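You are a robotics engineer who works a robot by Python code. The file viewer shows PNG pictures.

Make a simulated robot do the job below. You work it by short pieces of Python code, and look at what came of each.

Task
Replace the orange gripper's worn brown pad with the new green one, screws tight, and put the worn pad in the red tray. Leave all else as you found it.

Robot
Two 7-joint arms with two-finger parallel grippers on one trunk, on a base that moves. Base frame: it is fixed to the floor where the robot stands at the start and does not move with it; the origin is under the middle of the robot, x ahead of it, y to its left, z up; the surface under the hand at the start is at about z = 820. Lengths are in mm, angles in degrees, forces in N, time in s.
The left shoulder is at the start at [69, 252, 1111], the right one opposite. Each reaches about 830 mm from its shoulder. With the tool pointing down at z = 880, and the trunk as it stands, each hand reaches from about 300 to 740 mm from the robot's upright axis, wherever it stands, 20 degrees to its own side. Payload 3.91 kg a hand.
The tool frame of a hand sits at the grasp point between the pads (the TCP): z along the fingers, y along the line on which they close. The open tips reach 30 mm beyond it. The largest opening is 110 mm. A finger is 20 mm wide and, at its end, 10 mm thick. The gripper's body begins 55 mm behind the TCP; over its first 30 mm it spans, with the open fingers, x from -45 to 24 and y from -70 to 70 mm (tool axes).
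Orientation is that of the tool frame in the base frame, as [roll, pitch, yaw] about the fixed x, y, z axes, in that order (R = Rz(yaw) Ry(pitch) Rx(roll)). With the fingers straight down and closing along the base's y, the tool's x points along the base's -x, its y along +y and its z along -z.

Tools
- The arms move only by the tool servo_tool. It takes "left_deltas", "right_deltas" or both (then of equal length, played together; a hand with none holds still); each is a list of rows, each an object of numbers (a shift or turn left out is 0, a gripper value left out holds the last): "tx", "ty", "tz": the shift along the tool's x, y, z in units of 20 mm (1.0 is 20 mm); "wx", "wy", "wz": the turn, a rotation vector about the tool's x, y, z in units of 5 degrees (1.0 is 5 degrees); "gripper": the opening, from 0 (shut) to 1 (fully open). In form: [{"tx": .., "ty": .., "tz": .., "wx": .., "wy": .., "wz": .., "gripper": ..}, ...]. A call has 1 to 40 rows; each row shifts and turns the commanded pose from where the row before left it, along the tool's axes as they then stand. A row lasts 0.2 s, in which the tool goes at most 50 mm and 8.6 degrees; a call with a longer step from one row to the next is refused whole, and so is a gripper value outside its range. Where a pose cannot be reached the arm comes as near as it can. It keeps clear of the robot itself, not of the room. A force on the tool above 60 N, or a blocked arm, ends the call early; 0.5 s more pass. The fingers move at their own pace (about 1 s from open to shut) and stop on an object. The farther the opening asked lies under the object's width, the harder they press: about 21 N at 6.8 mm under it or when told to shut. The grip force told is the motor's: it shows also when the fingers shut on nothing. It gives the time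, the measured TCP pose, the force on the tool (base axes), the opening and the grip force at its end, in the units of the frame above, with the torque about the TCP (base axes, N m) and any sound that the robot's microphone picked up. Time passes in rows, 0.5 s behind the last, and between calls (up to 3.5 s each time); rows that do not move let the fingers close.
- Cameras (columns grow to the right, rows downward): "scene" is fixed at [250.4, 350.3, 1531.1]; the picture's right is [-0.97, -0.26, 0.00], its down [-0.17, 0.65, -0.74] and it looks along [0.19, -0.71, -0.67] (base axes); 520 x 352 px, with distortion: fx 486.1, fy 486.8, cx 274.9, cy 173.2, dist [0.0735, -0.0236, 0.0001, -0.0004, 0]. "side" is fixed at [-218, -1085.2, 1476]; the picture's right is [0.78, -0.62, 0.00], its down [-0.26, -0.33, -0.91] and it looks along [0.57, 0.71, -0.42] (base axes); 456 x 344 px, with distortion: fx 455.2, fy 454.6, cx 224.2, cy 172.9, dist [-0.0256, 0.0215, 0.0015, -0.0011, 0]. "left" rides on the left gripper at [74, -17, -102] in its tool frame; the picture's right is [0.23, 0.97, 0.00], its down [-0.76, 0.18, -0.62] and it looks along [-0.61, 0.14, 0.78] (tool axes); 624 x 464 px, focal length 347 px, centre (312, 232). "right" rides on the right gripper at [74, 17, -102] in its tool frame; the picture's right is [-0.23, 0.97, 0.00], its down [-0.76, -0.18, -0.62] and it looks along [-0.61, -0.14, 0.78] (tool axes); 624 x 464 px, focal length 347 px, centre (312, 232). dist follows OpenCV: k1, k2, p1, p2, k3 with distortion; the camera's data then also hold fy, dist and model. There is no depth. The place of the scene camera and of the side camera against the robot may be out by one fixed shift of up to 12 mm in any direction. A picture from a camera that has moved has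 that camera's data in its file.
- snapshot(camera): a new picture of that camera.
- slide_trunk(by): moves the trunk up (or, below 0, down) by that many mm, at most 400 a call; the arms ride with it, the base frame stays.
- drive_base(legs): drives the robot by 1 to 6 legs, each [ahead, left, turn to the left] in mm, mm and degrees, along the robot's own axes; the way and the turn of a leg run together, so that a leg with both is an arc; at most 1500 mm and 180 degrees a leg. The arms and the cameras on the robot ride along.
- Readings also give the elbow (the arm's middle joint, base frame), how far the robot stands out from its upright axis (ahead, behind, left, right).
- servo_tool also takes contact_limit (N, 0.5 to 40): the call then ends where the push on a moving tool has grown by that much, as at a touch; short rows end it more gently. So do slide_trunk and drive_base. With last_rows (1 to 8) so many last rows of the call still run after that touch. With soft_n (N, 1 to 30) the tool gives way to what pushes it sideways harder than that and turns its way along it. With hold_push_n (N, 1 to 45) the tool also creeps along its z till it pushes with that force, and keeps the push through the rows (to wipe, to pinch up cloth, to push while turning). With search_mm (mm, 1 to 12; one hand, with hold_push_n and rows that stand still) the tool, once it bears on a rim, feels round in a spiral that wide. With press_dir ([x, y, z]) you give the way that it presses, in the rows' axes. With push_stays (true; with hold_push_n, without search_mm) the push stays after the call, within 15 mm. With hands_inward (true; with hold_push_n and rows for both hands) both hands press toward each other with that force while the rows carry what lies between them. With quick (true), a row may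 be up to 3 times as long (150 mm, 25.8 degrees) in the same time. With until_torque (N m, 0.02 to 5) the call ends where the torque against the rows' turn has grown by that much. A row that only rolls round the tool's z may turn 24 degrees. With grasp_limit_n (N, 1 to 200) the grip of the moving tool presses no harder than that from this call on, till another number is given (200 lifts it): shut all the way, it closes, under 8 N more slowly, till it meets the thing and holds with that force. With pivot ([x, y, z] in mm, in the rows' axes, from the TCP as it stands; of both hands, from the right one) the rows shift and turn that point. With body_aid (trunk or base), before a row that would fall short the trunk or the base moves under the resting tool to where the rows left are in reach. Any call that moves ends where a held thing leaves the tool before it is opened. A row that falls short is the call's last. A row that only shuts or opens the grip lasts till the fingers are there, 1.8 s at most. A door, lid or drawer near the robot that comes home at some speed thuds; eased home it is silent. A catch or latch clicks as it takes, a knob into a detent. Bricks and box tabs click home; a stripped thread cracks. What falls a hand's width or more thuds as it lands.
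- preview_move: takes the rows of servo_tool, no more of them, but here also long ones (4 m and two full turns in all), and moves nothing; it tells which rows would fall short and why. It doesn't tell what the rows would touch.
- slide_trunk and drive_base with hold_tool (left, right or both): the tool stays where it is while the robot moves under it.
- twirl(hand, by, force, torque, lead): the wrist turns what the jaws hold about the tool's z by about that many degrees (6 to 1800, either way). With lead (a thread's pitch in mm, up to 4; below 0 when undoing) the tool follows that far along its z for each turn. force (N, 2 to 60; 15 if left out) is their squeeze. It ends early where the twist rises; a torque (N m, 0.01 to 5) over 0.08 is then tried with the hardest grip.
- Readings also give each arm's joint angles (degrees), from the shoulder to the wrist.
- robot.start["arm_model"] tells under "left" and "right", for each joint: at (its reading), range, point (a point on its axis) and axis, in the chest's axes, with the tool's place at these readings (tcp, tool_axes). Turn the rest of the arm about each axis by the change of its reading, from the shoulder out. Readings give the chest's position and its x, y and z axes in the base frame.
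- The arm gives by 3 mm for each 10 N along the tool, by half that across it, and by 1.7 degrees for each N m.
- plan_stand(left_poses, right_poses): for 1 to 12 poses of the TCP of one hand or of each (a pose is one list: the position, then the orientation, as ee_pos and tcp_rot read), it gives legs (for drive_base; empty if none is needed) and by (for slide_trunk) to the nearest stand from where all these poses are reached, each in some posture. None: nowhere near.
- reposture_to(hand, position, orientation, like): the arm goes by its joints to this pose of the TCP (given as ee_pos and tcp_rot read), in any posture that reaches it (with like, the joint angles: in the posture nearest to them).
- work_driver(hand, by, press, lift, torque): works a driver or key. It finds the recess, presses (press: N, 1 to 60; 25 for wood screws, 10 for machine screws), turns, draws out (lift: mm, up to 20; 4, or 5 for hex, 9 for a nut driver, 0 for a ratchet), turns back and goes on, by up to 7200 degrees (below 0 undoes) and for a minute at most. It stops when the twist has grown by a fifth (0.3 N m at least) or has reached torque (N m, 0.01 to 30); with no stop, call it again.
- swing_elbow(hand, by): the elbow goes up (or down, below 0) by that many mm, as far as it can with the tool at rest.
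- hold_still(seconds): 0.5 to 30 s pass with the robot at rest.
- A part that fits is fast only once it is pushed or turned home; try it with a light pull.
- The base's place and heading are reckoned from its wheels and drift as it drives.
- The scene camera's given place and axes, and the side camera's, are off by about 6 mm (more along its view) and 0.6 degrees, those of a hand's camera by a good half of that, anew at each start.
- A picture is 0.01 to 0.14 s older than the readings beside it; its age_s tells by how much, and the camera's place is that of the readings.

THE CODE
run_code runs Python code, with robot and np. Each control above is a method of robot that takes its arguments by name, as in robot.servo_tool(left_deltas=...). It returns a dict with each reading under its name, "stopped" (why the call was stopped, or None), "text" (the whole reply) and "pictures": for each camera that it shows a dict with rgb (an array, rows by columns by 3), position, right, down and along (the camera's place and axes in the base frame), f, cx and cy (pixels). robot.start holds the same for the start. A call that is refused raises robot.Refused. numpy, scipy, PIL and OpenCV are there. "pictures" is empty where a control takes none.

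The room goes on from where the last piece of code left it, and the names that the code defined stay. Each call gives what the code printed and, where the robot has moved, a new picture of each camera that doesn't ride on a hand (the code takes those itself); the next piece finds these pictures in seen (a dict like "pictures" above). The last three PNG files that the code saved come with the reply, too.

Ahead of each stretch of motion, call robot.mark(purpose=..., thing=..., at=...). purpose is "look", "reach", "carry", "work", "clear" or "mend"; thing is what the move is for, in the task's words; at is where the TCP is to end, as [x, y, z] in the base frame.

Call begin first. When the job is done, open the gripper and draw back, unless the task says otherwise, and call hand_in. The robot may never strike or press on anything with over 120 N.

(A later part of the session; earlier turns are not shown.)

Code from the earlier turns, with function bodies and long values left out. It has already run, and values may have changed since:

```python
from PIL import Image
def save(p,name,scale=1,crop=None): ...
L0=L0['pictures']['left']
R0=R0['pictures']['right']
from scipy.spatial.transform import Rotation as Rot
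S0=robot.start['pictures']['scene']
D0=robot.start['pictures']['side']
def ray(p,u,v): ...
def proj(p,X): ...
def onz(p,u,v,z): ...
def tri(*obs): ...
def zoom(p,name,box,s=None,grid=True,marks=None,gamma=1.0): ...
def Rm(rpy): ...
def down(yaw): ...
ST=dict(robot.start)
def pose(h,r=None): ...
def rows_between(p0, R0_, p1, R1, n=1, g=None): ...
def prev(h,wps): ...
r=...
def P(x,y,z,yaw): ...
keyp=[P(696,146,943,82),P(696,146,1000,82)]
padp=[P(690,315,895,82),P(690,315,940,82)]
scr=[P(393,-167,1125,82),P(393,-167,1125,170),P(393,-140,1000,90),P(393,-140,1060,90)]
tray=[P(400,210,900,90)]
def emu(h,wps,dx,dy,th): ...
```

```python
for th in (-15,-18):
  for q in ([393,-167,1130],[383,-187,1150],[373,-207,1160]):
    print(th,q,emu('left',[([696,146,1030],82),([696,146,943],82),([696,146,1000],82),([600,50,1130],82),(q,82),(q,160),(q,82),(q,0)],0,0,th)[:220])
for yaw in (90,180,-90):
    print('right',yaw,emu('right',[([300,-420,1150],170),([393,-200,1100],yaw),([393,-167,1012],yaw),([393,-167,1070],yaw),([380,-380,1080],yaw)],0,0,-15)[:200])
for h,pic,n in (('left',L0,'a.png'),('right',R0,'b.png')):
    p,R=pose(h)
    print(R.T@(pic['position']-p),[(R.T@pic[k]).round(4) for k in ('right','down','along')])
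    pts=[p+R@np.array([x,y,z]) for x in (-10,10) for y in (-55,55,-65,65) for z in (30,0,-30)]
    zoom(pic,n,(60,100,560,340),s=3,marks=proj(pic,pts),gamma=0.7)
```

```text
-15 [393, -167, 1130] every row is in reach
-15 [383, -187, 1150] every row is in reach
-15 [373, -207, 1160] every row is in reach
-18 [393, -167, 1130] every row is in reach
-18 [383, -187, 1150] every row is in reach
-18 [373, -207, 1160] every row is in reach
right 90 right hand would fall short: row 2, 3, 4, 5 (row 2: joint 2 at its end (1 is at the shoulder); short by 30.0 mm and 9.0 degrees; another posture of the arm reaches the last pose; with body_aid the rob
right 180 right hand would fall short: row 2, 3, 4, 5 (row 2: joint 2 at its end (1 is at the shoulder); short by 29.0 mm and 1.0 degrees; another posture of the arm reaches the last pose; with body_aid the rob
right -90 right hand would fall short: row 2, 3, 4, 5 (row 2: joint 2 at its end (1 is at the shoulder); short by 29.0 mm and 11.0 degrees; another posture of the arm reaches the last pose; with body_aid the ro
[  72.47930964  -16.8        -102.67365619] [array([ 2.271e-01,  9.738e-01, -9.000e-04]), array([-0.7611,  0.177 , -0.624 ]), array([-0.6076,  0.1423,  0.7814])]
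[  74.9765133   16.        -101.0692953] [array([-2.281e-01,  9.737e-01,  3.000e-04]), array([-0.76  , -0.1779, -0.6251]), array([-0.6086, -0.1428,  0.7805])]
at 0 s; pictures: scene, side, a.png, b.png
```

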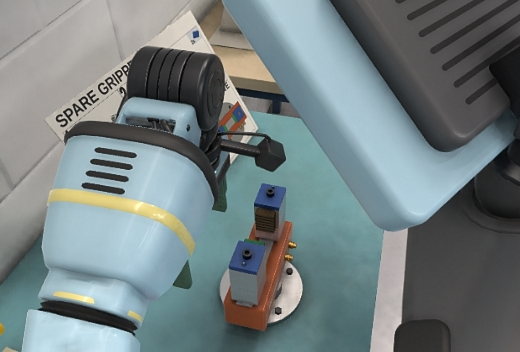

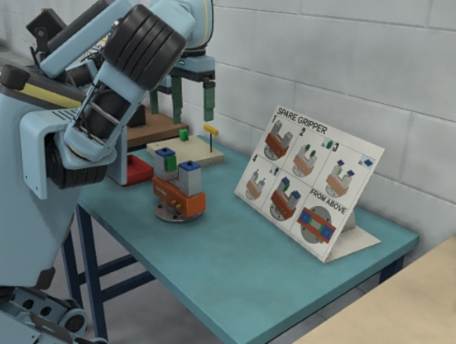

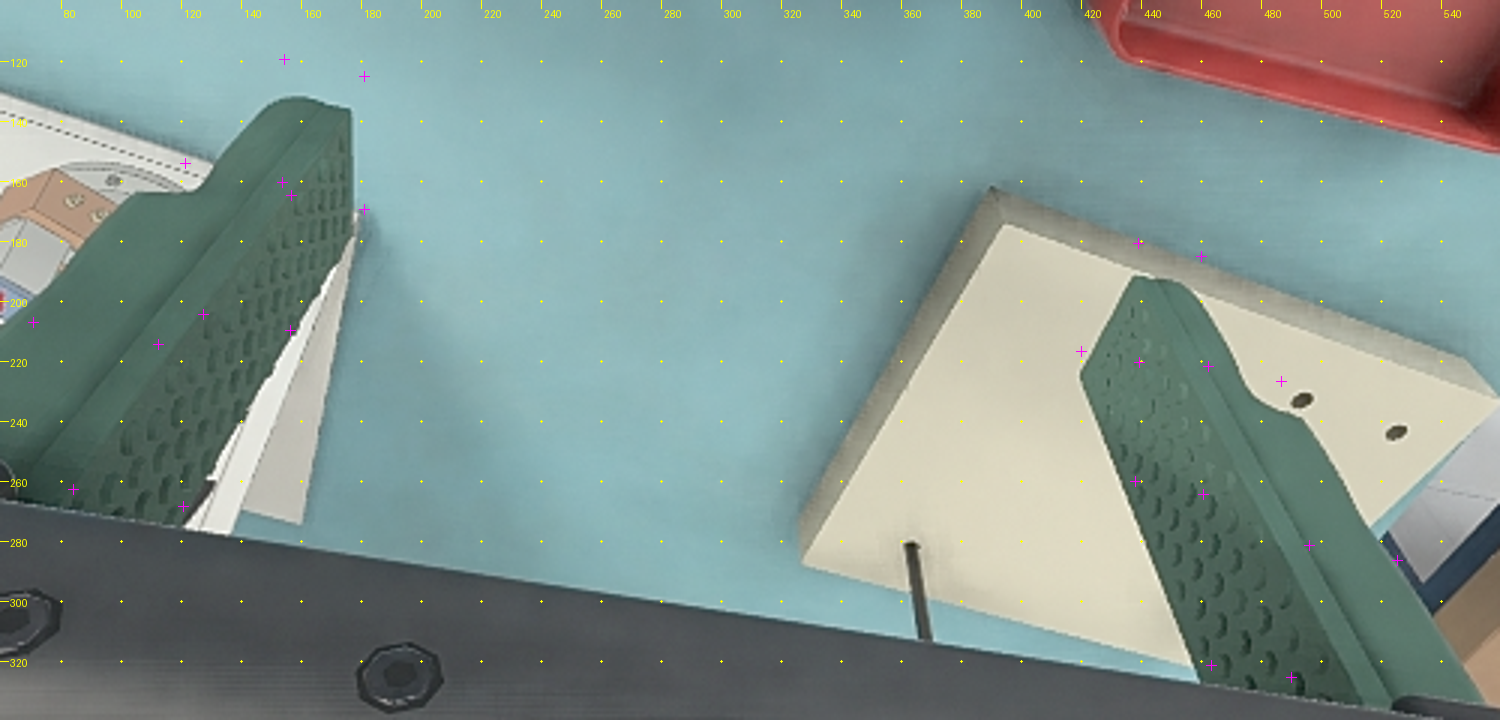

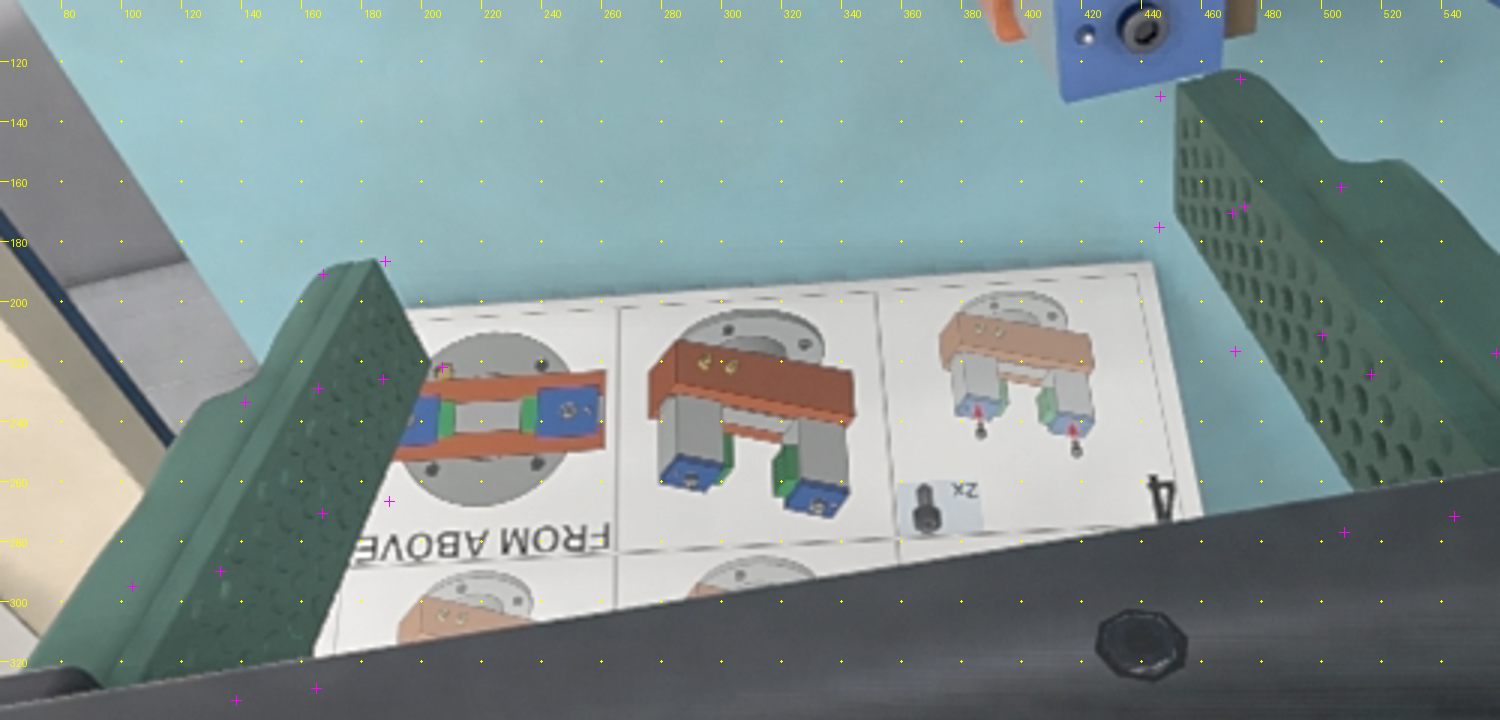

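```python
from scipy.optimize import least_squares
AM=robot.start['arm_model']
def fk(h,q,st=None,allpts=False):
    st=st or ST; m=AM[h]; R=np.eye(3); t=np.zeros(3); pts=[]
    for i in range(7):
        a=np.array(m['axis'][i]); a/=np.linalg.norm(a); c=np.array(m['point'][i])
        pts.append(R@c+t)
        Ri=Rot.from_rotvec(a*np.radians(q[i]-m['at'][i])).as_matrix()
        t=t+R@(c-Ri@c); R=R@Ri
    C=np.array(st['chest axes']).T; cp=np.array(st['chest position'])
    p=cp+C@(R@np.array(m['tcp'])+t); Rt=C@R@np.array(m['tool_axes']).T
    if allpts: return p,Rt,[cp+C@x for x in pts]
    return p,Rt
for h in ('left','right'):
    p,R,pts=fk(h,ST[h+'_joint angles'],allpts=True); print(p.round(1),pose(h)[0],np.round(pts).tolist())
def iks(h,p,R,n=60,st=None,seed=0):
    rg=np.array(AM[h]['range']); rs=np.random.RandomState(seed); out=[]
    for k in range(n):
        q0=rg[:,0]+rs.rand(7)*(rg[:,1]-rg[:,0])
        def f(q):
            a,B=fk(h,q,st); return np.r_[a-p,300*Rot.from_matrix(R.T@B).as_rotvec()]
        s=least_squares(f,q0,bounds=(rg[:,0],rg[:,1]),max_nfev=60)
        if s.cost<0.1:
            m=np.min(np.r_[s.x-rg[:,0],rg[:,1]-s.x]); out.append((m,s.x,fk(h,s.x,st,True)[2][3]))
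    return sorted(out,key=lambda a:-a[0])
Rz=Rot.from_euler('z',15,degrees=True).as_matrix()
for m,q,e in iks('right',Rz@np.array([393,-167,1012.]),Rz@down(180),30): print(round(m),q.round(),e.round())
for wp in ([340,-400,1100],[400,-400,1080],[340,-330,1150]):
    print(wp,emu('right',[(wp,180),([393,-167,1090],180),([393,-167,1012],180),([393,-167,1070],180),([380,-380,1080],180)],0,0,-15)[:200])
print(robot.snapshot(camera='left')['pictures']['left']['position'])
```

```text
[ 432.5    7.4 1091.5] [ 430.3    7.2 1091.8] [[69.0, 182.0, 1110.0], [69.0, 252.0, 1110.0], [166.0, 273.0, 1125.0], [395.0, 293.0, 1171.0], [427.0, 204.0, 1211.0], [433.0, 8.0, 1281.0], [432.0, 8.0, 1226.0]]
[ 341.4 -265.4 1188.8] [ 342.  -265.7 1189. ] [[69.0, -182.0, 1110.0], [69.0, -252.0, 1110.0], [76.0, -323.0, 1179.0], [117.0, -476.0, 1353.0], [198.0, -418.0, 1377.0], [341.0, -265.0, 1379.0], [341.0, -265.0, 1324.0]]
28 [ 142.   24.  -99.  111.  -70.   83. -111.] [ 362. -361. 1228.]
28 [138.  25. -95. 111. 107. -87.  70.] [ 368. -363. 1209.]
24 [ 133.   25.  -90.  111.  -76.   91. -109.] [ 374. -364. 1187.]
20 [129.  25. -85. 111. 102. -95.  72.] [ 379. -363. 1169.]
18 [127.  24. -83. 111. 101. -97.  73.] [ 381. -362. 1160.]
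5 [ 114.   21.  -68.  111.  -87.  110. -106.] [ 389. -347. 1094.]
4 [ 113.   21.  -67.  111.   93. -111.   74.] [ 390. -346. 1091.]
4 [ 113.   21.  -67.  111.   93. -111.   74.] [ 390. -346. 1090.]
1 [ 169.   12. -131.  111.  136.  -57.   51.] [ 295. -297. 1352.]
0 [ 110.   20.  -64.  111.  -90.  115. -106.] [ 390. -338. 1073.]
0 [ 110.   20.  -64.  111.   90. -115.   74.] [ 390. -338. 1073.]
[340, -400, 1100] right hand would fall short: row 2, 3, 4, 5 (row 2: joint 2 at its end (1 is at the shoulder); short by 57.0 mm and 0.0 degrees; another posture of the arm reaches the last pose; with body_aid the rob
[400, -400, 1080] right hand would fall short: row 2, 3, 4, 5 (row 2: joint 2 at its end (1 is at the shoulder); short by 66.0 mm and 0.0 degrees; another posture of the arm reaches the last pose; with body_aid the rob
[340, -330, 1150] right hand would fall short: row 2, 3, 4, 5 (row 2: joint 2 at its end (1 is at the shoulder); short by 60.0 mm and 0.0 degrees; another posture of the arm reaches the last pose; with body_aid the rob
[ 358.    -9.6 1194.6]
at 0 s; pictures: scene, side
```

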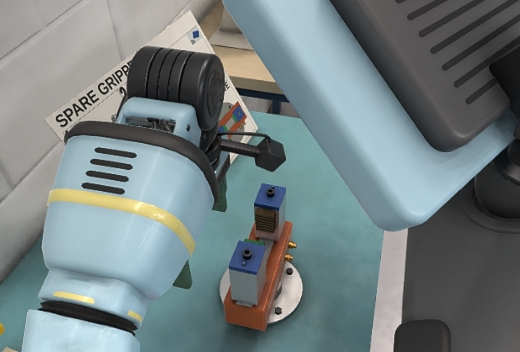

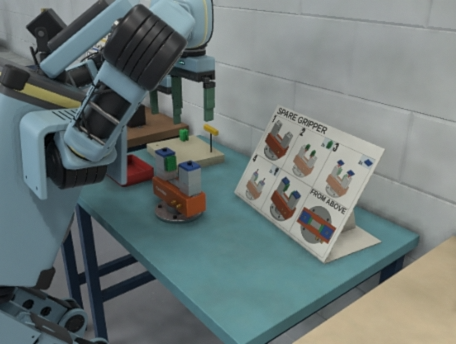

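```python
def ony(p,u,v,y):
    o,d=ray(p,u,v); return o+d*(y-o[1])/d[1]
print('chest corner',[ony(D0,125,183,y).round() for y in (-120,-60,0)], [ony(S0,392,229,y).round() for y in (60,100,140)])
print('leg feet/ base',[ony(D0,*q,-200).round() for q in [(75,200),(55,285),(100,335)]])
CAMT={'left':np.array([74,-17,-102.]),'right':np.array([74,17,-102.])}
CAMR={'left':np.array([[.2276,.9737,0],[-.7606,.1778,-.6245],[-.608,.1421,.781]]),'right':np.array([[-.2276,.9737,0],[-.7606,-.1778,-.6245],[-.608,-.1421,.781]])}
def vcam(h,p,R):
    M=CAMR[h]
    return dict(position=np.array(p)+R@CAMT[h],right=R@M[0],down=R@M[1],along=R@M[2],f=346.8,cx=312.,cy=232.)
for p,yaw,tilt in [([335,-340,1075],235,25),([330,-330,1080],235,20),([320,-330,1080],230,20),([340,-350,1090],240,20)]:
    R=down(yaw)@Rot.from_euler('y',-tilt,degrees=True).as_matrix()
    c=vcam('right',p,R)
    print(p,yaw,tilt,R[:,2].round(2),c['position'].round(),proj(c,[[393,-167,997],[393,-167,1040],[393,-140,980]]).round().tolist())
    for m,q,e in iks('right',Rz@np.array(p),Rz@R,14)[:4]: print('   ',round(m),q.round(),e.round())
zoom(D0,'a.png',(0,150,200,344),gamma=0.6)
```

```text
chest corner [array([ 230., -120.,  974.]), array([258., -60., 943.]), array([285.,   0., 912.])] [array([ 226.,   60., 1218.]), array([ 229.,  100., 1261.]), array([ 232.,  140., 1304.])]
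leg feet/ base [array([  72., -200., 1011.]), array([  -2., -200.,  818.]), array([  82., -200.,  618.])]
[335, -340, 1075] 235 25 [ 0.24  0.35 -0.91] [ 258. -420. 1136.] [[401.0, 223.0], [412.0, 268.0], [413.0, 215.0]]
    19 [ -6. 115.  54. 125. 123. -67. -19.] [ 176. -545. 1230.]
    19 [ 14. 127.  27. 125. -44.  54. 149.] [ 151. -511. 1305.]
    17 [100.  61. -39. 125. 105. -98.  -5.] [ 247. -533. 1073.]
    13 [ -1. 116.  47. 125. -55.  65. 159.] [ 171. -541. 1244.]
[330, -330, 1080] 235 20 [ 0.2   0.28 -0.94] [ 256. -406. 1151.] [[392.0, 235.0], [403.0, 280.0], [405.0, 229.0]]
    19 [-13. 117.  63. 125. 121. -73. -13.] [ 194. -538. 1230.]
    19 [  7. 125.  38. 125. 131. -62. -22.] [ 167. -514. 1293.]
    16 [ 10. 127.  34. 125. -47.  59. 156.] [ 162. -506. 1306.]
    0 [146.  66. -91. 125. -65.  82. 172.] [ 216. -543. 1183.]
[320, -330, 1080] 230 20 [ 0.22  0.26 -0.94] [ 240. -399. 1151.] [[400.0, 235.0], [411.0, 280.0], [415.0, 227.0]]
    16 [-41. 113.  97. 128. 113. -85.  -1.] [ 215. -547. 1167.]
    15 [ 18. 132.  25. 128. -43.  54. 156.] [ 140. -490. 1333.]
    13 [ 106.   60.  -43.  128.  106. -102.    5.] [ 256. -528. 1090.]
    12 [ 105.   59.  -42.  128.  106. -103.    6.] [ 259. -526. 1085.]
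[340, -350, 1090] 240 20 [ 0.17  0.3  -0.94] [ 273. -432. 1161.] [[394.0, 234.0], [404.0, 275.0], [405.0, 228.0]]
    21 [  2. 122.  44. 120. -50.  69. 151.] [ 176. -523. 1273.]
    5 [120.  63. -61. 120. -68.  96. 167.] [ 243. -537. 1128.]
    5 [ 100.   54.  -35.  120.  105. -110.   -8.] [ 277. -510. 1066.]
    5 [ 100.   54.  -35.  120.  105. -110.   -8.] [ 278. -510. 1066.]
at 0 s; pictures: a.png
```

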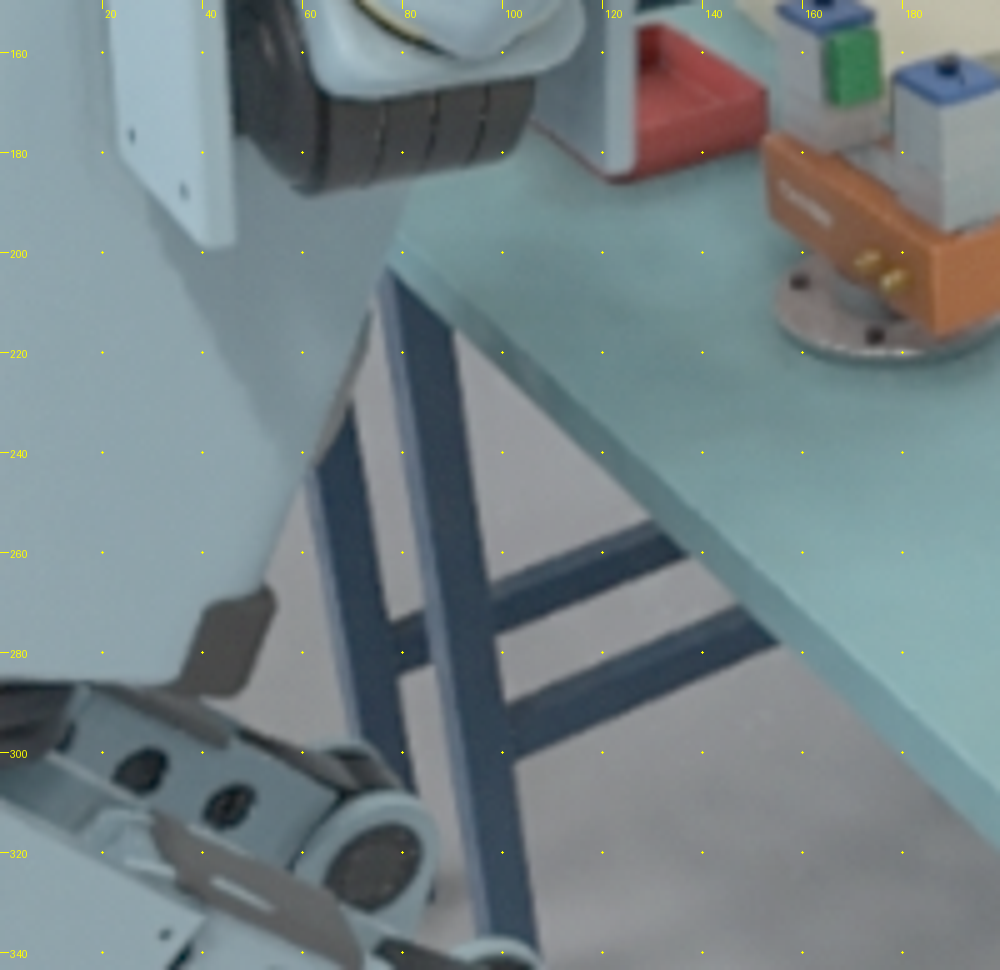

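```python
PICS={}
def upd(r):
    global ST
    ST={**ST,**{k:v for k,v in r.items() if k not in('pictures',)}}
    return r
def snap(h,name):
    p=robot.snapshot(camera=h)['pictures'][h]
    p['st']={k:v for k,v in ST.items() if k not in ('pictures','arm_model','text')}; p['hand']=h
    PICS[name]=p; return p
for n,p,h in (('L0',L0,'left'),('R0',R0,'right')):
    p['st']={k:v for k,v in ST.items() if k not in ('pictures','arm_model','text')}; p['hand']=h; PICS[n]=p
robot.mark(purpose='reach',thing='hex key',at=[417,-104,1092])
r=upd(robot.drive_base(legs=[[0,0,-15]])); print(r['text'])
L1=snap('left','L1'); R1=snap('right','R1')
save(L1,'a.png',2); save(R1,'b.png',2)
for h,pic in (('left',L1),('right',R1)):
    p,R=pose(h); print(R.T@(pic['position']-p), fk(h,ST[h+'_joint angles'])[0]-p)
```

```text
time_s: 1.4
left_ee_pos: [419.4, -106.1, 1093.2]
left_tcp_rot: [-180.0, -0.1, 164.8]
left_contact_force: [0.1, 0.2, 0.4]
left_ft_torque: [-0.01, -0.01, 0.0]
left_finger_gap: 109.9
left_gripper_force: 0.1
left_joint angles: [128.0, 12.0, -70.5, 96.8, 101.9, -109.9, 88.4]
left_elbow: [457.5, 181.8, 1172.6]
right_ee_pos: [260.0, -345.8, 1189.2]
right_tcp_rot: [179.9, 0.0, 164.8]
right_contact_force: [0.5, -0.1, -0.6]
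right_ft_torque: [-0.02, 0.01, -0.02]
right_finger_gap: 109.9
right_gripper_force: 0.1
right_joint angles: [23.1, 134.4, 39.7, 117.8, 142.2, -90.4, 46.8]
right_elbow: [-11.1, -491.6, 1352.1]
trunk travel left (down, up): [-375.0, 139.0]
robot x, y, heading: [2.8, 1.3, -14.8]
stands out: [485.0, 299.0, 358.0, 556.0]
chest position: [49.9, -12.6, 1119.9]
chest axes: [[0.8441, -0.2298, -0.4845], [0.2626, 0.9649, -0.0002], [0.4675, -0.127, 0.8748]]
[  74.01478128  -15.81249644 -101.67097476] [-0.11163148  1.10606572 -0.88341676]
[  73.27883855   17.77827108 -100.4691241 ] [-0.31556882  1.19533176 -0.1147773 ]
at 1 s; pictures: scene, side, a.png, b.png
```

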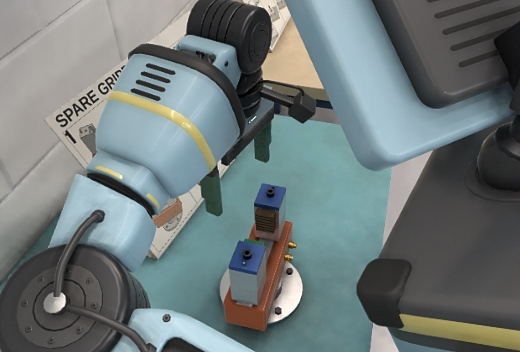

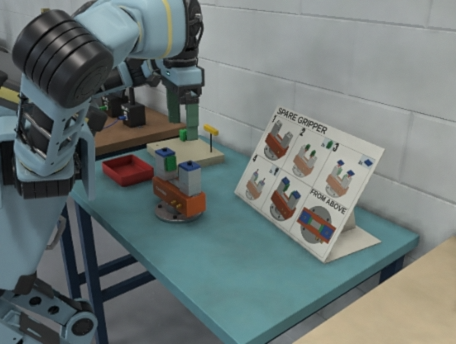

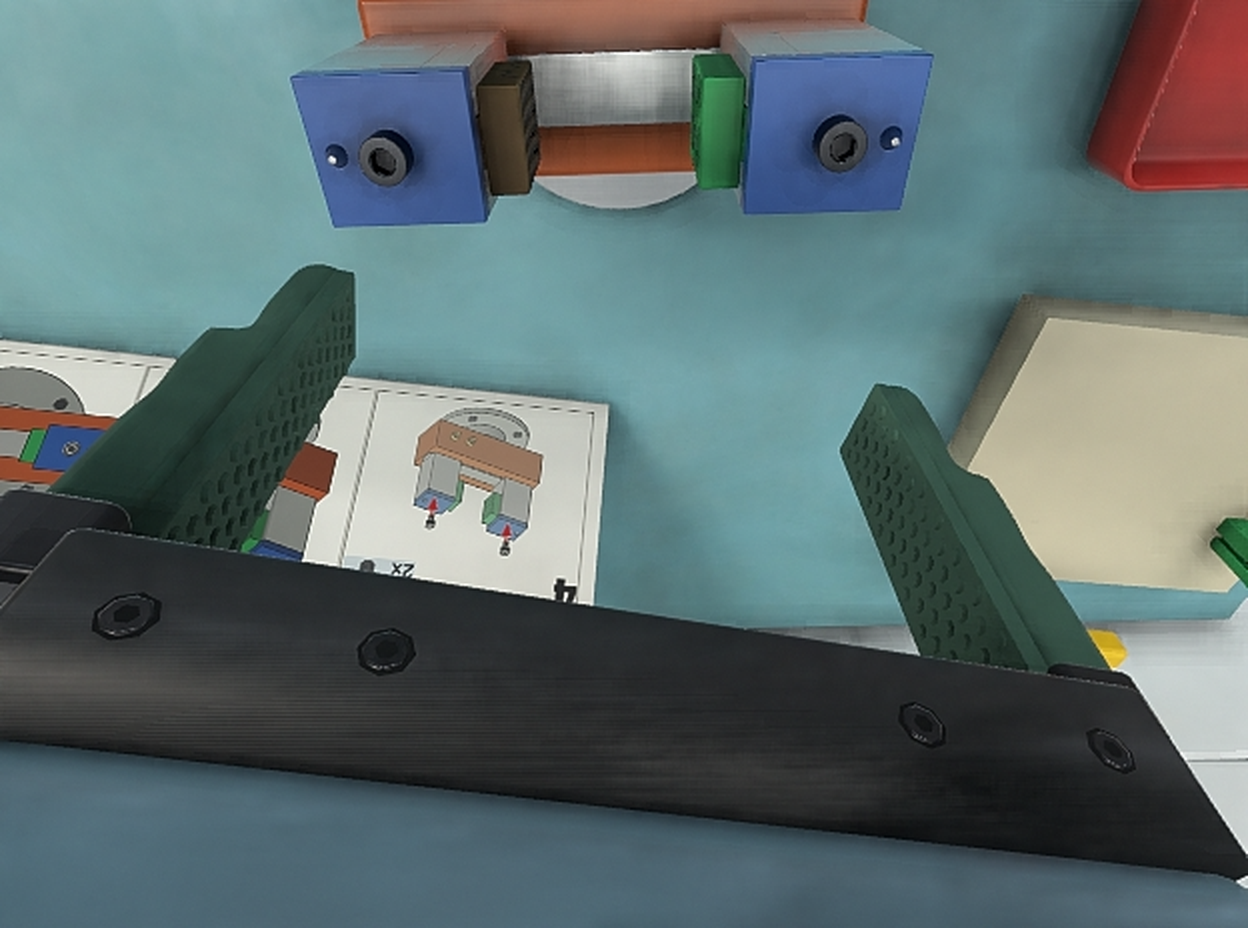

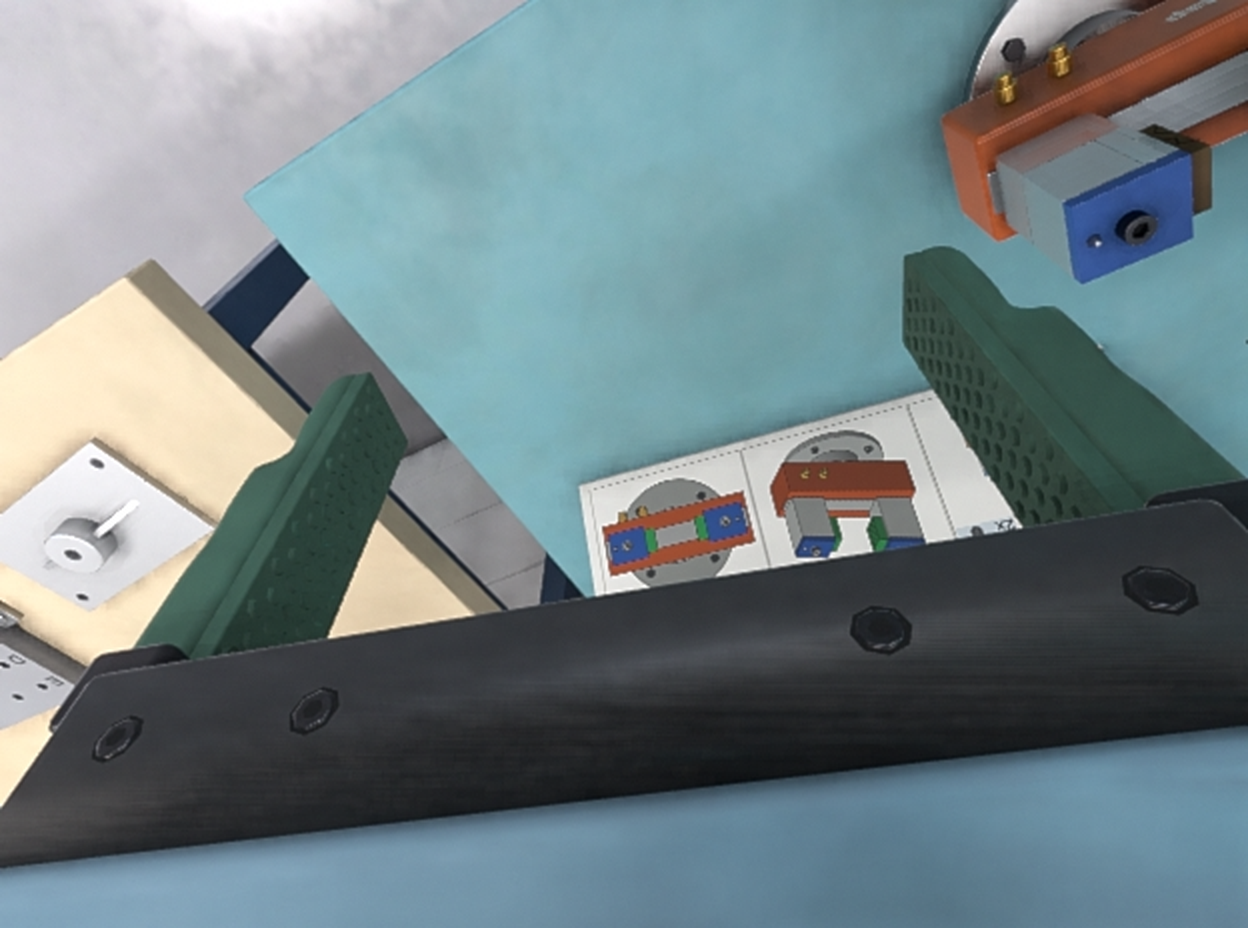

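```python
zoom(L1,'a.png',(138,10,288,125),gamma=0.7)
zoom(L1,'b.png',(335,5,485,120),gamma=0.7)
zoom(R1,'c.png',(480,30,624,150),gamma=0.7)
```

```text
at 1 s; pictures: a.png, b.png, c.png
```

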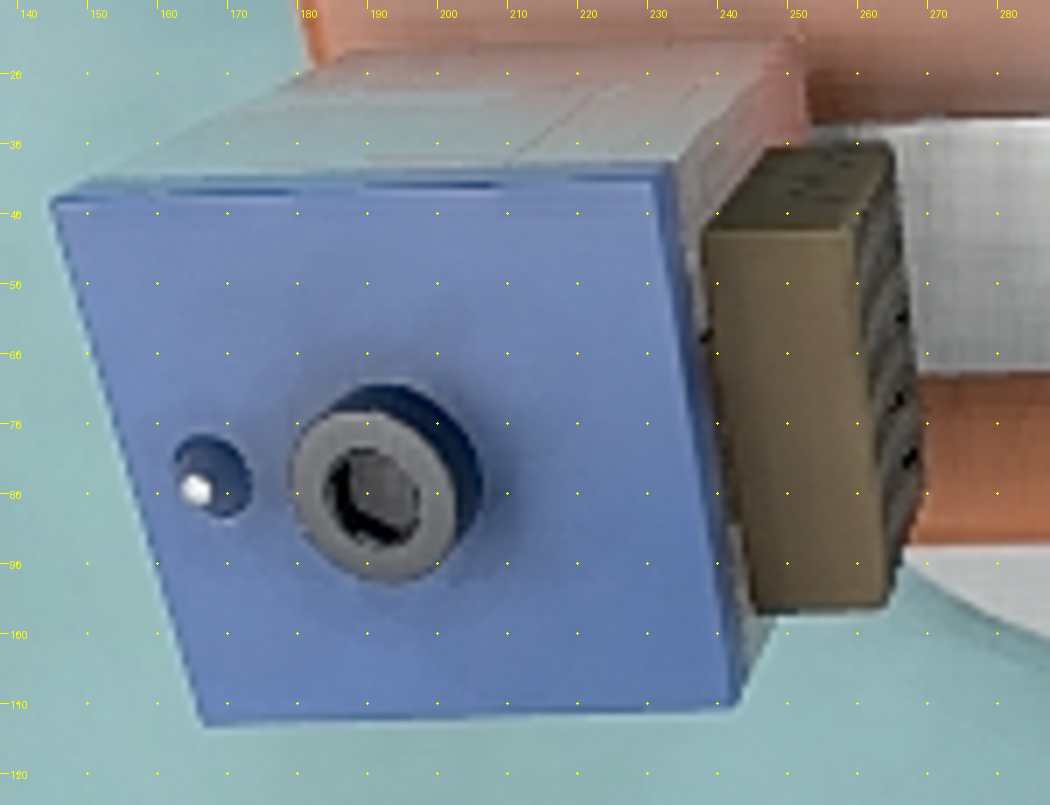

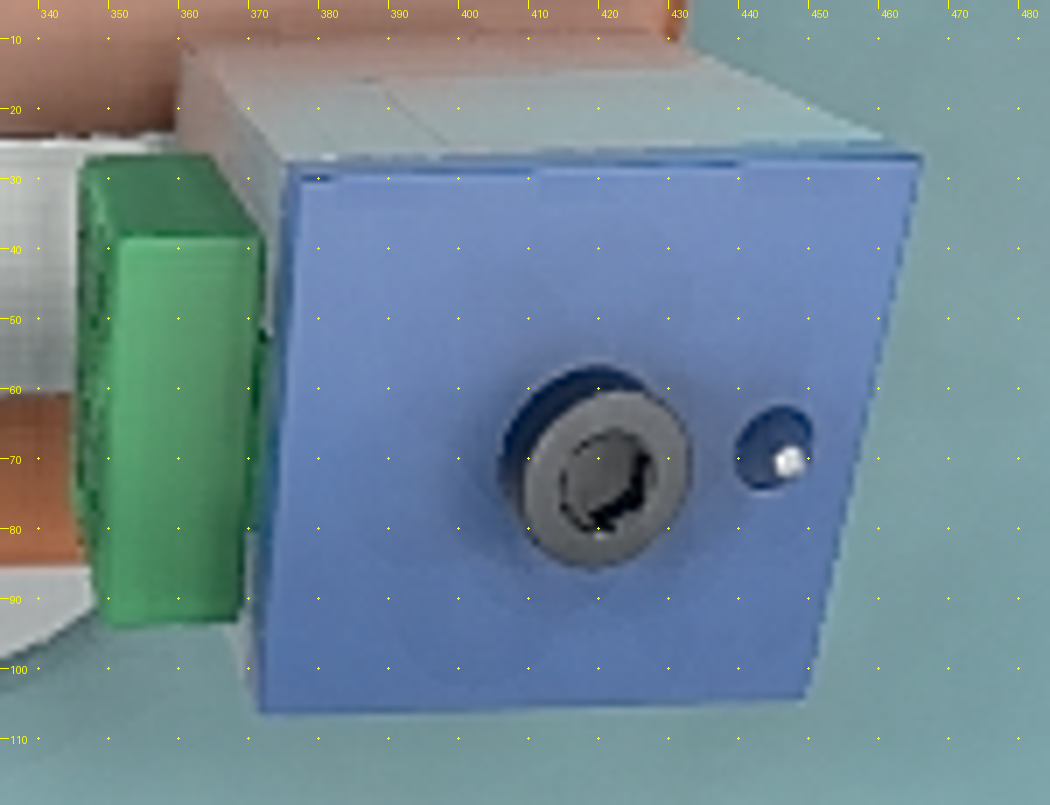

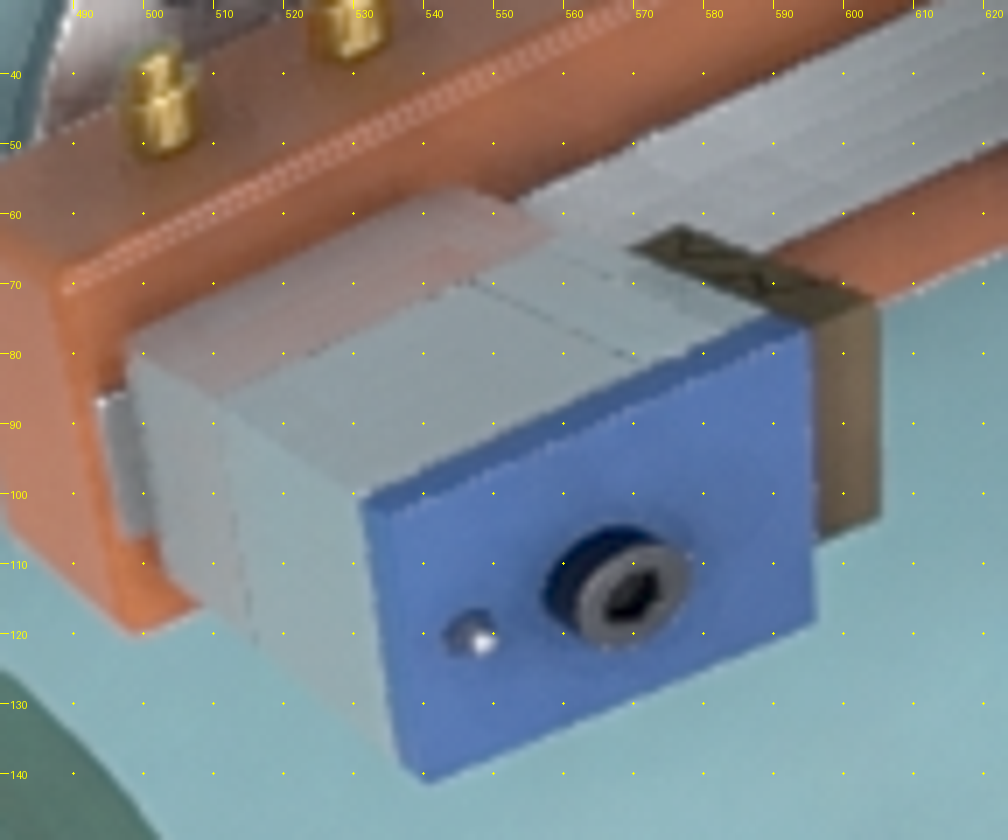

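```python
def multi(items,name,cols=2,gamma=0.6,s=8):
    ims=[]
    for it in items:
        zoom(it[0],'_t.jpg',it[1],s=s,gamma=gamma,marks=it[2] if len(it)>2 else None); ims.append(Image.open('_t.jpg').copy())
    w=max(i.width for i in ims);h=max(i.height for i in ims)
    o=Image.new('RGB',(w*cols,h*((len(ims)+cols-1)//cols)))
    for k,i in enumerate(ims): o.paste(i,((k%cols)*w,(k//cols)*h))
    o.save(name)
multi([(L1,(135,122,205,192)),(L1,(405,175,475,245)),(R1,(150,170,220,240)),(R1,(430,112,500,182))],'a.png')
multi([(L1,(574,245,624,305)),(seen['side'],(165,110,225,160))],'b.png',s=12,gamma=0.8)
```

```text
at 1 s; pictures: a.png, b.png
```

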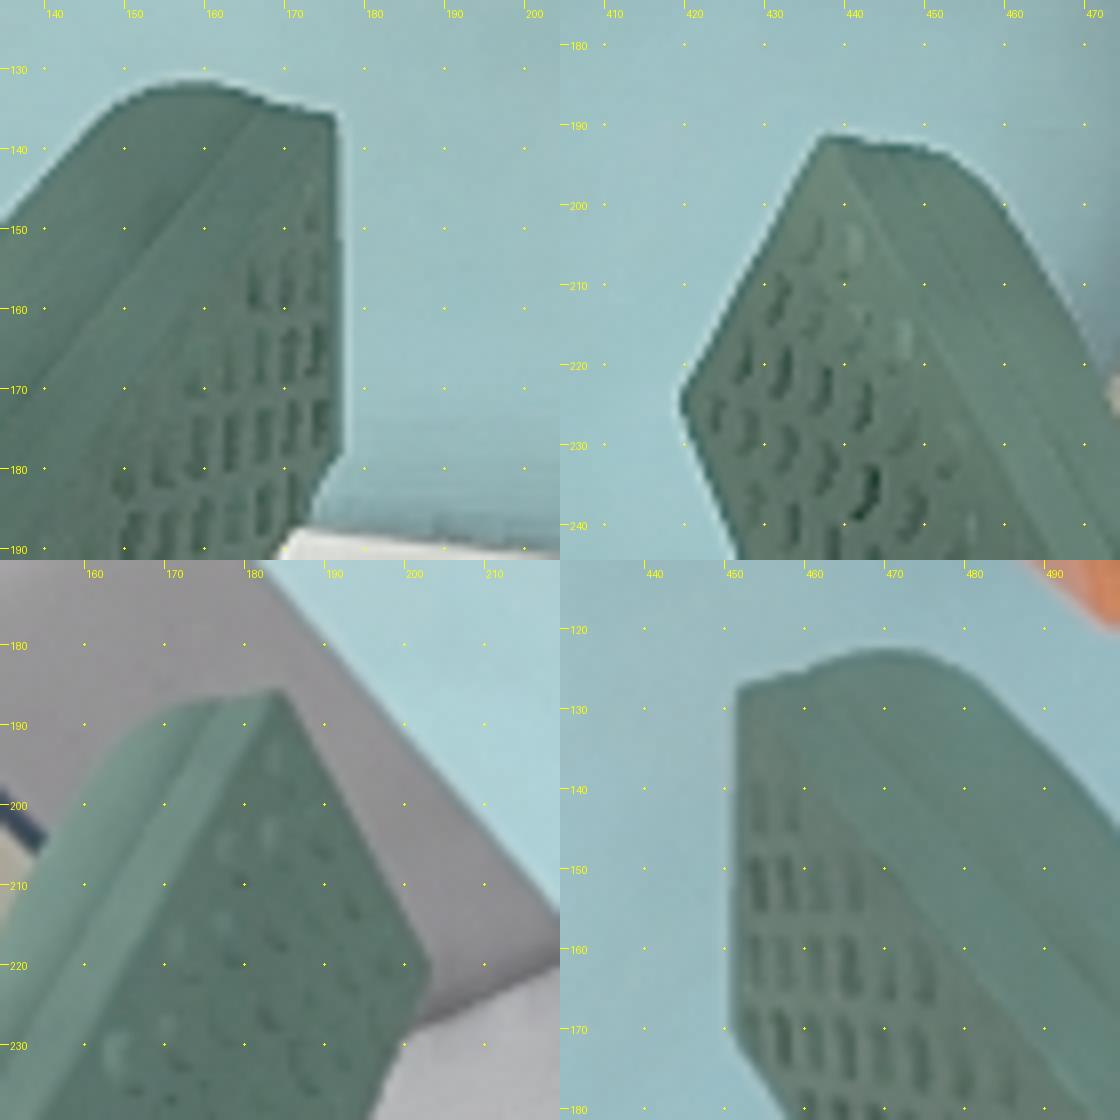

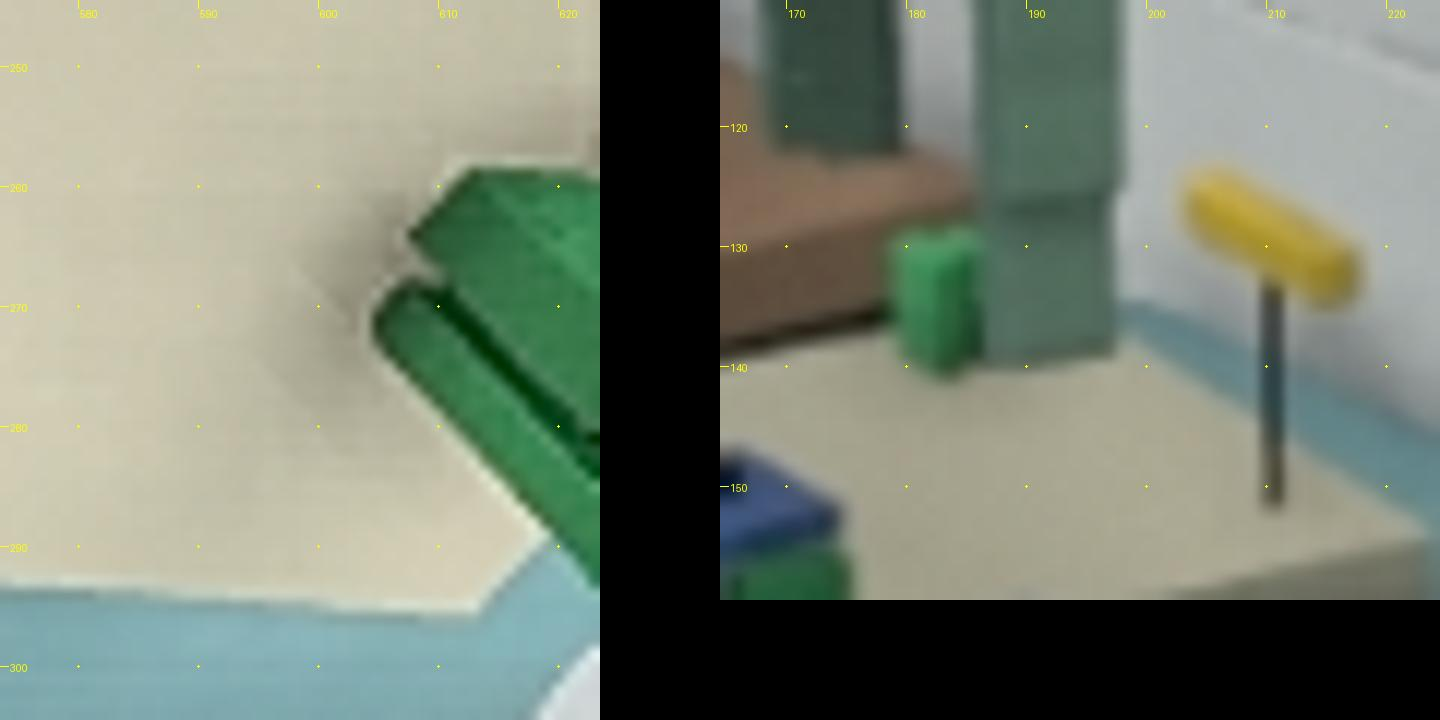

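```python
from scipy.spatial.transform import Slerp
PICS['S0']=dict(S0,hand='scene'); PICS['D0']=dict(D0,hand='side')
# nominal mount from mean of reported axes
def orth(M):
    u,_,v=np.linalg.svd(M); return u@v
for h in CAMR: CAMR[h]=orth(CAMR[h])
def handpose(pic):
    h=pic['hand']; st=pic['st']
    Rc=orth(np.array([pic['right'],pic['down'],pic['along']]).T)@CAMR[h]
    pc=pic['position']-Rc@CAMT[h]
    pe,Re=pose(h,st); pf,Rf=fk(h,st[h+'_joint angles'],st)
    R=Rot.from_matrix([Rc,Re]).mean().as_matrix()
    return (pc+pe)/2,R,pc,pe,pf
OBS={}   # (pic,point)->(u,v,sigma)
def ob(pic,s=0.5,**pts):
    for k,v in pts.items(): OBS[(pic,k)]=(v[0],v[1],s)
ob('L1',b1=(145,38.3),b2=(166.5,113.3),b3=(241.5,110.7),b4=(230.8,35.2),sb=(190.8,80.5),g1=(377.6,30.5),g2=(372.3,106.5),g3=(449.5,104.2),g4=(466.3,27.5),sg=(421.3,73),
   pb1=(238.3,42.3),pb2=(245.3,97),pb3=(263,96),pb4=(259,42.3),pg1=(351.5,38.5),pg4=(371,38.2))
ob('R1',b1=(534.3,103.3),b2=(541,141.5),b3=(596.3,118.3),b4=(595,76.7),sb=(569.8,114.3),pb3=(605.3,103.3),pb4=(605,73))
ob('R0',0.7,b1=(411.3,88),b2=(414.8,133.3),b3=(466.7,121.8),b4=(468,76.5),sb=(440.8,109.5),sg=(601.3,73.5),g1=(567.5,51.5),g2=(559.5,101.7),g3=(618.5,88.7))
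ob('L0',0.7,sg=(228.7,28.3),g2=(184.3,56),g3=(267.8,75.5),k1=(394.5,174.5),k2=(327.5,288),k3=(559,232),key=(363.7,281.5))
ob('L1',0.7,k1=(523.3,158.8))
ob('S0',0.7,b1=(285.3,187),b2=(262,182.7),b3=(253.7,202.7),b4=(278.5,207.3),sb=(269.7,190.7),sg=(246.3,252),g1=(265.3,245),g2=(238.3,240),g3=(228.5,265.3),g4=(256.5,271))
ob('D0',0.7,sb=(189,161.7),sg=(164,148.3),k2=(223.6,154.2),k3=(146,143.6),key=(210.6,151.7))
TOBS={'left':[((1,-1),(176.3,135.7),110),((-1,-1),(177.3,178.3),110),((1,1),(437.2,191),110),((-1,1),(419.2,224.3),110)],
      'right':[((1,-1),(184.5,185.5),110),((-1,-1),(203.3,220.3),110),((1,1),(451.5,127.3),110),((-1,1),(450.7,171),110)]}
BOBS={'left':[(62.8,307.3),(192.8,325.3),(460.8,361.8),(554.8,374.8)],'right':[(58.3,369.3),(156.8,354.8),(440.3,314.3),(579.3,294.3)]}
PRE={'L0','R0'}
CAL={h:np.zeros(6) for h in ('left','right','scene','side')}
PTS={}
def toolcam(h,c=None):
    c=CAL[h] if c is None else c
    M=CAMR[h]@Rot.from_rotvec(np.radians(c[3:])).as_matrix().T
    return dict(position=CAMT[h]+c[:3],right=M[0],down=M[1],along=M[2],f=346.8,cx=311.5,cy=231.5)
def vcam(h,p,R,c=None):
    t=toolcam(h,c)
    return dict(t,position=np.array(p)+R@t['position'],right=R@t['right'],down=R@t['down'],along=R@t['along'])
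DP={}; DRIFT=np.zeros(3)
def cam(name,cal=None,dp=None,drift=None):
    pic=PICS[name]; h=pic['hand']; c=(cal or CAL)[h]
    if h in('scene','side'):
        Q=Rot.from_rotvec(np.radians(c[3:])).as_matrix()
        return dict(pic,position=pic['position']+c[:3],right=Q@pic['right'],down=Q@pic['down'],along=Q@pic['along'])
    if 'hp' not in pic: pic['hp']=handpose(pic)
    p,R=pic['hp'][:2]
    d=DP.get(name,np.zeros(6)) if dp is None else dp
    p=p+d[:3]; R=Rot.from_rotvec(np.radians(d[3:])).as_matrix()@R
    if name in PRE:
        dr=DRIFT if drift is None else drift
        Q=Rot.from_euler('z',dr[2],degrees=True).as_matrix(); p=Q@p+[dr[0],dr[1],0]; R=Q@R
    return dict(vcam(h,p,R,c),rgb=pic['rgb'],tcp=p,R=R)
EXTRA=[]
def BA(verbose=True):
    global DRIFT,FING
    names=sorted({k[1] for k in OBS}); names=[n for n in names if sum(1 for k in OBS if k[1]==n)>1]
    pics=sorted({k[0] for k in OBS}); hp=[p for p in pics if PICS[p]['hand'] in('left','right')]
    for n in names:
        if n not in PTS: PTS[n]=tri(*[(cam(k[0]),v[0],v[1]) for k,v in OBS.items() if k[1]==n])[0]
    hs=list(CAL)
    x0=np.r_[np.concatenate([CAL[h] for h in hs]),DRIFT,[19.5,30,0,24,-65,25,50],np.concatenate([DP.get(p,np.zeros(6)) for p in hp]),np.concatenate([PTS[n] for n in names])]
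    def un(x):
        cal={h:x[6*i:6*i+6] for i,h in enumerate(hs)}; dr=x[24:27]; fg=x[27:34]
        dp={p:x[34+6*i:40+6*i] for i,p in enumerate(hp)}; o=34+6*len(hp)
        return cal,dr,fg,dp,{n:x[o+3*i:o+3*i+3] for i,n in enumerate(names)}
    def f(x,rep=False):
        cal,dr,fg,dp,pt=un(x); r=[]
        for h in hs: r.append(cal[h]/(np.array([3,3,3,.35,.35,.35]) if h in('left','right') else np.array([9,9,9,.6,.6,.6])))
        r.append(dr/[2,2,.3]); r.append((fg[:3]-[20,30,0])/[1,.5,.5])
        for p in hp: r.append(dp[p]/[.5,.5,.5,.08,.08,.08])
        for p in pics:
            c=cam(p,cal,dp.get(p),dr); ks=[n for n in names if (p,n) in OBS]
            if not ks: continue
            o=np.array([OBS[(p,n)] for n in ks]); e=proj(c,np.array([pt[n] for n in ks]))-o[:,:2]
            if rep: print(p,{n:v.round(1).tolist() for n,v in zip(ks,e) if np.abs(v).max()>0.9})
            r.append((e/o[:,2:]).ravel())
        for h in TOBS:
            t=toolcam(h,cal[h])
            e=np.array([proj(t,[s[0]*fg[0]/2,s[1]*(g+fg[2])/2,fg[1]])-uv for s,uv,g in TOBS[h]]); r.append(e.ravel()/0.5)
            e2=proj(t,np.array([[fg[3],y,fg[4]] for y in (-fg[6],-fg[5],fg[5],fg[6])]))-np.array(BOBS[h]); r.append(e2.ravel()/0.8)
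            if rep: print(h,e.round(1).tolist(),e2.round(1).tolist())
        for fn in EXTRA: r.append(np.atleast_1d(fn(pt)))
        return np.concatenate(r)
    s=least_squares(f,x0,loss='soft_l1',f_scale=2.)
    cal,DRIFT,FING,dp,pt=un(s.x); CAL.update(cal); DP.update(dp); PTS.update(pt)
    if verbose:
        f(s.x,True); print('cost',s.cost,'drift',DRIFT.round(2),'fing',FING.round(2))
        for h in hs: print(h,CAL[h].round(2))
        for n in names: print(n,PTS[n].round(1),end='; ')
        print()
EXTRA.append(lambda p:np.array([p[n][2]-p['b1'][2] for n in ('b2','b3','b4','g1','g2','g3','g4')])/0.2)
BA()
```

```text
D0 {}
L0 {}
L1 {}
R0 {'b1': [0.1, 1.0], 'g1': [1.4, 0.6]}
R1 {'pb4': [0.0, -1.0]}
S0 {}
left [[0.2, 0.1], [-0.4, -0.5], [0.1, -0.1], [-0.2, 0.5]] [[0.2, 0.1], [-0.0, -0.1], [-0.1, 0.1], [0.2, -0.0]]
right [[0.0, -0.2], [0.0, 0.2], [-0.3, 0.0], [-0.1, -0.0]] [[-0.0, -0.3], [0.1, 0.1], [0.1, 0.0], [0.1, 0.1]]
cost 21.47511941085952 drift [ 1.15  0.17 -0.23] fing [ 19.13  29.82   0.32  23.22 -63.3   24.78  45.16]
left [1.4  0.64 2.83 0.04 0.02 0.01]
right [-2.75 -1.88  3.61 -0.07  0.31  0.19]
scene [-0.08  4.92 -1.6   0.23 -0.06 -0.65]
side [-3.11 -0.47 -4.51 -0.26  0.08 -0.13]
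b1 [ 373.5 -190.7  985.7]; b2 [ 413.1 -190.6  985.8]; b3 [ 413.2 -145.4  985.8]; b4 [ 373.9 -145.   985.7]; g1 [374.3 -68.5 985.7]; g2 [413.8 -68.1 985.7]; g3 [413.9 -22.7 985.7]; g4 [374.6 -22.6 985.7]; k1 [524.8 123.9 845.3]; k2 [724.4  97.8 844.3]; k3 [555.4 358.5 846. ]; key [700.6 145.7 843.5]; pb3 [ 407.8 -133.2  977.7]; pb4 [ 379.4 -132.2  976.4]; sb [ 393.4 -169.   993.4]; sg [394.2 -44.5 993. ];
at 1 s; pictures: none, as the robot has not moved
```

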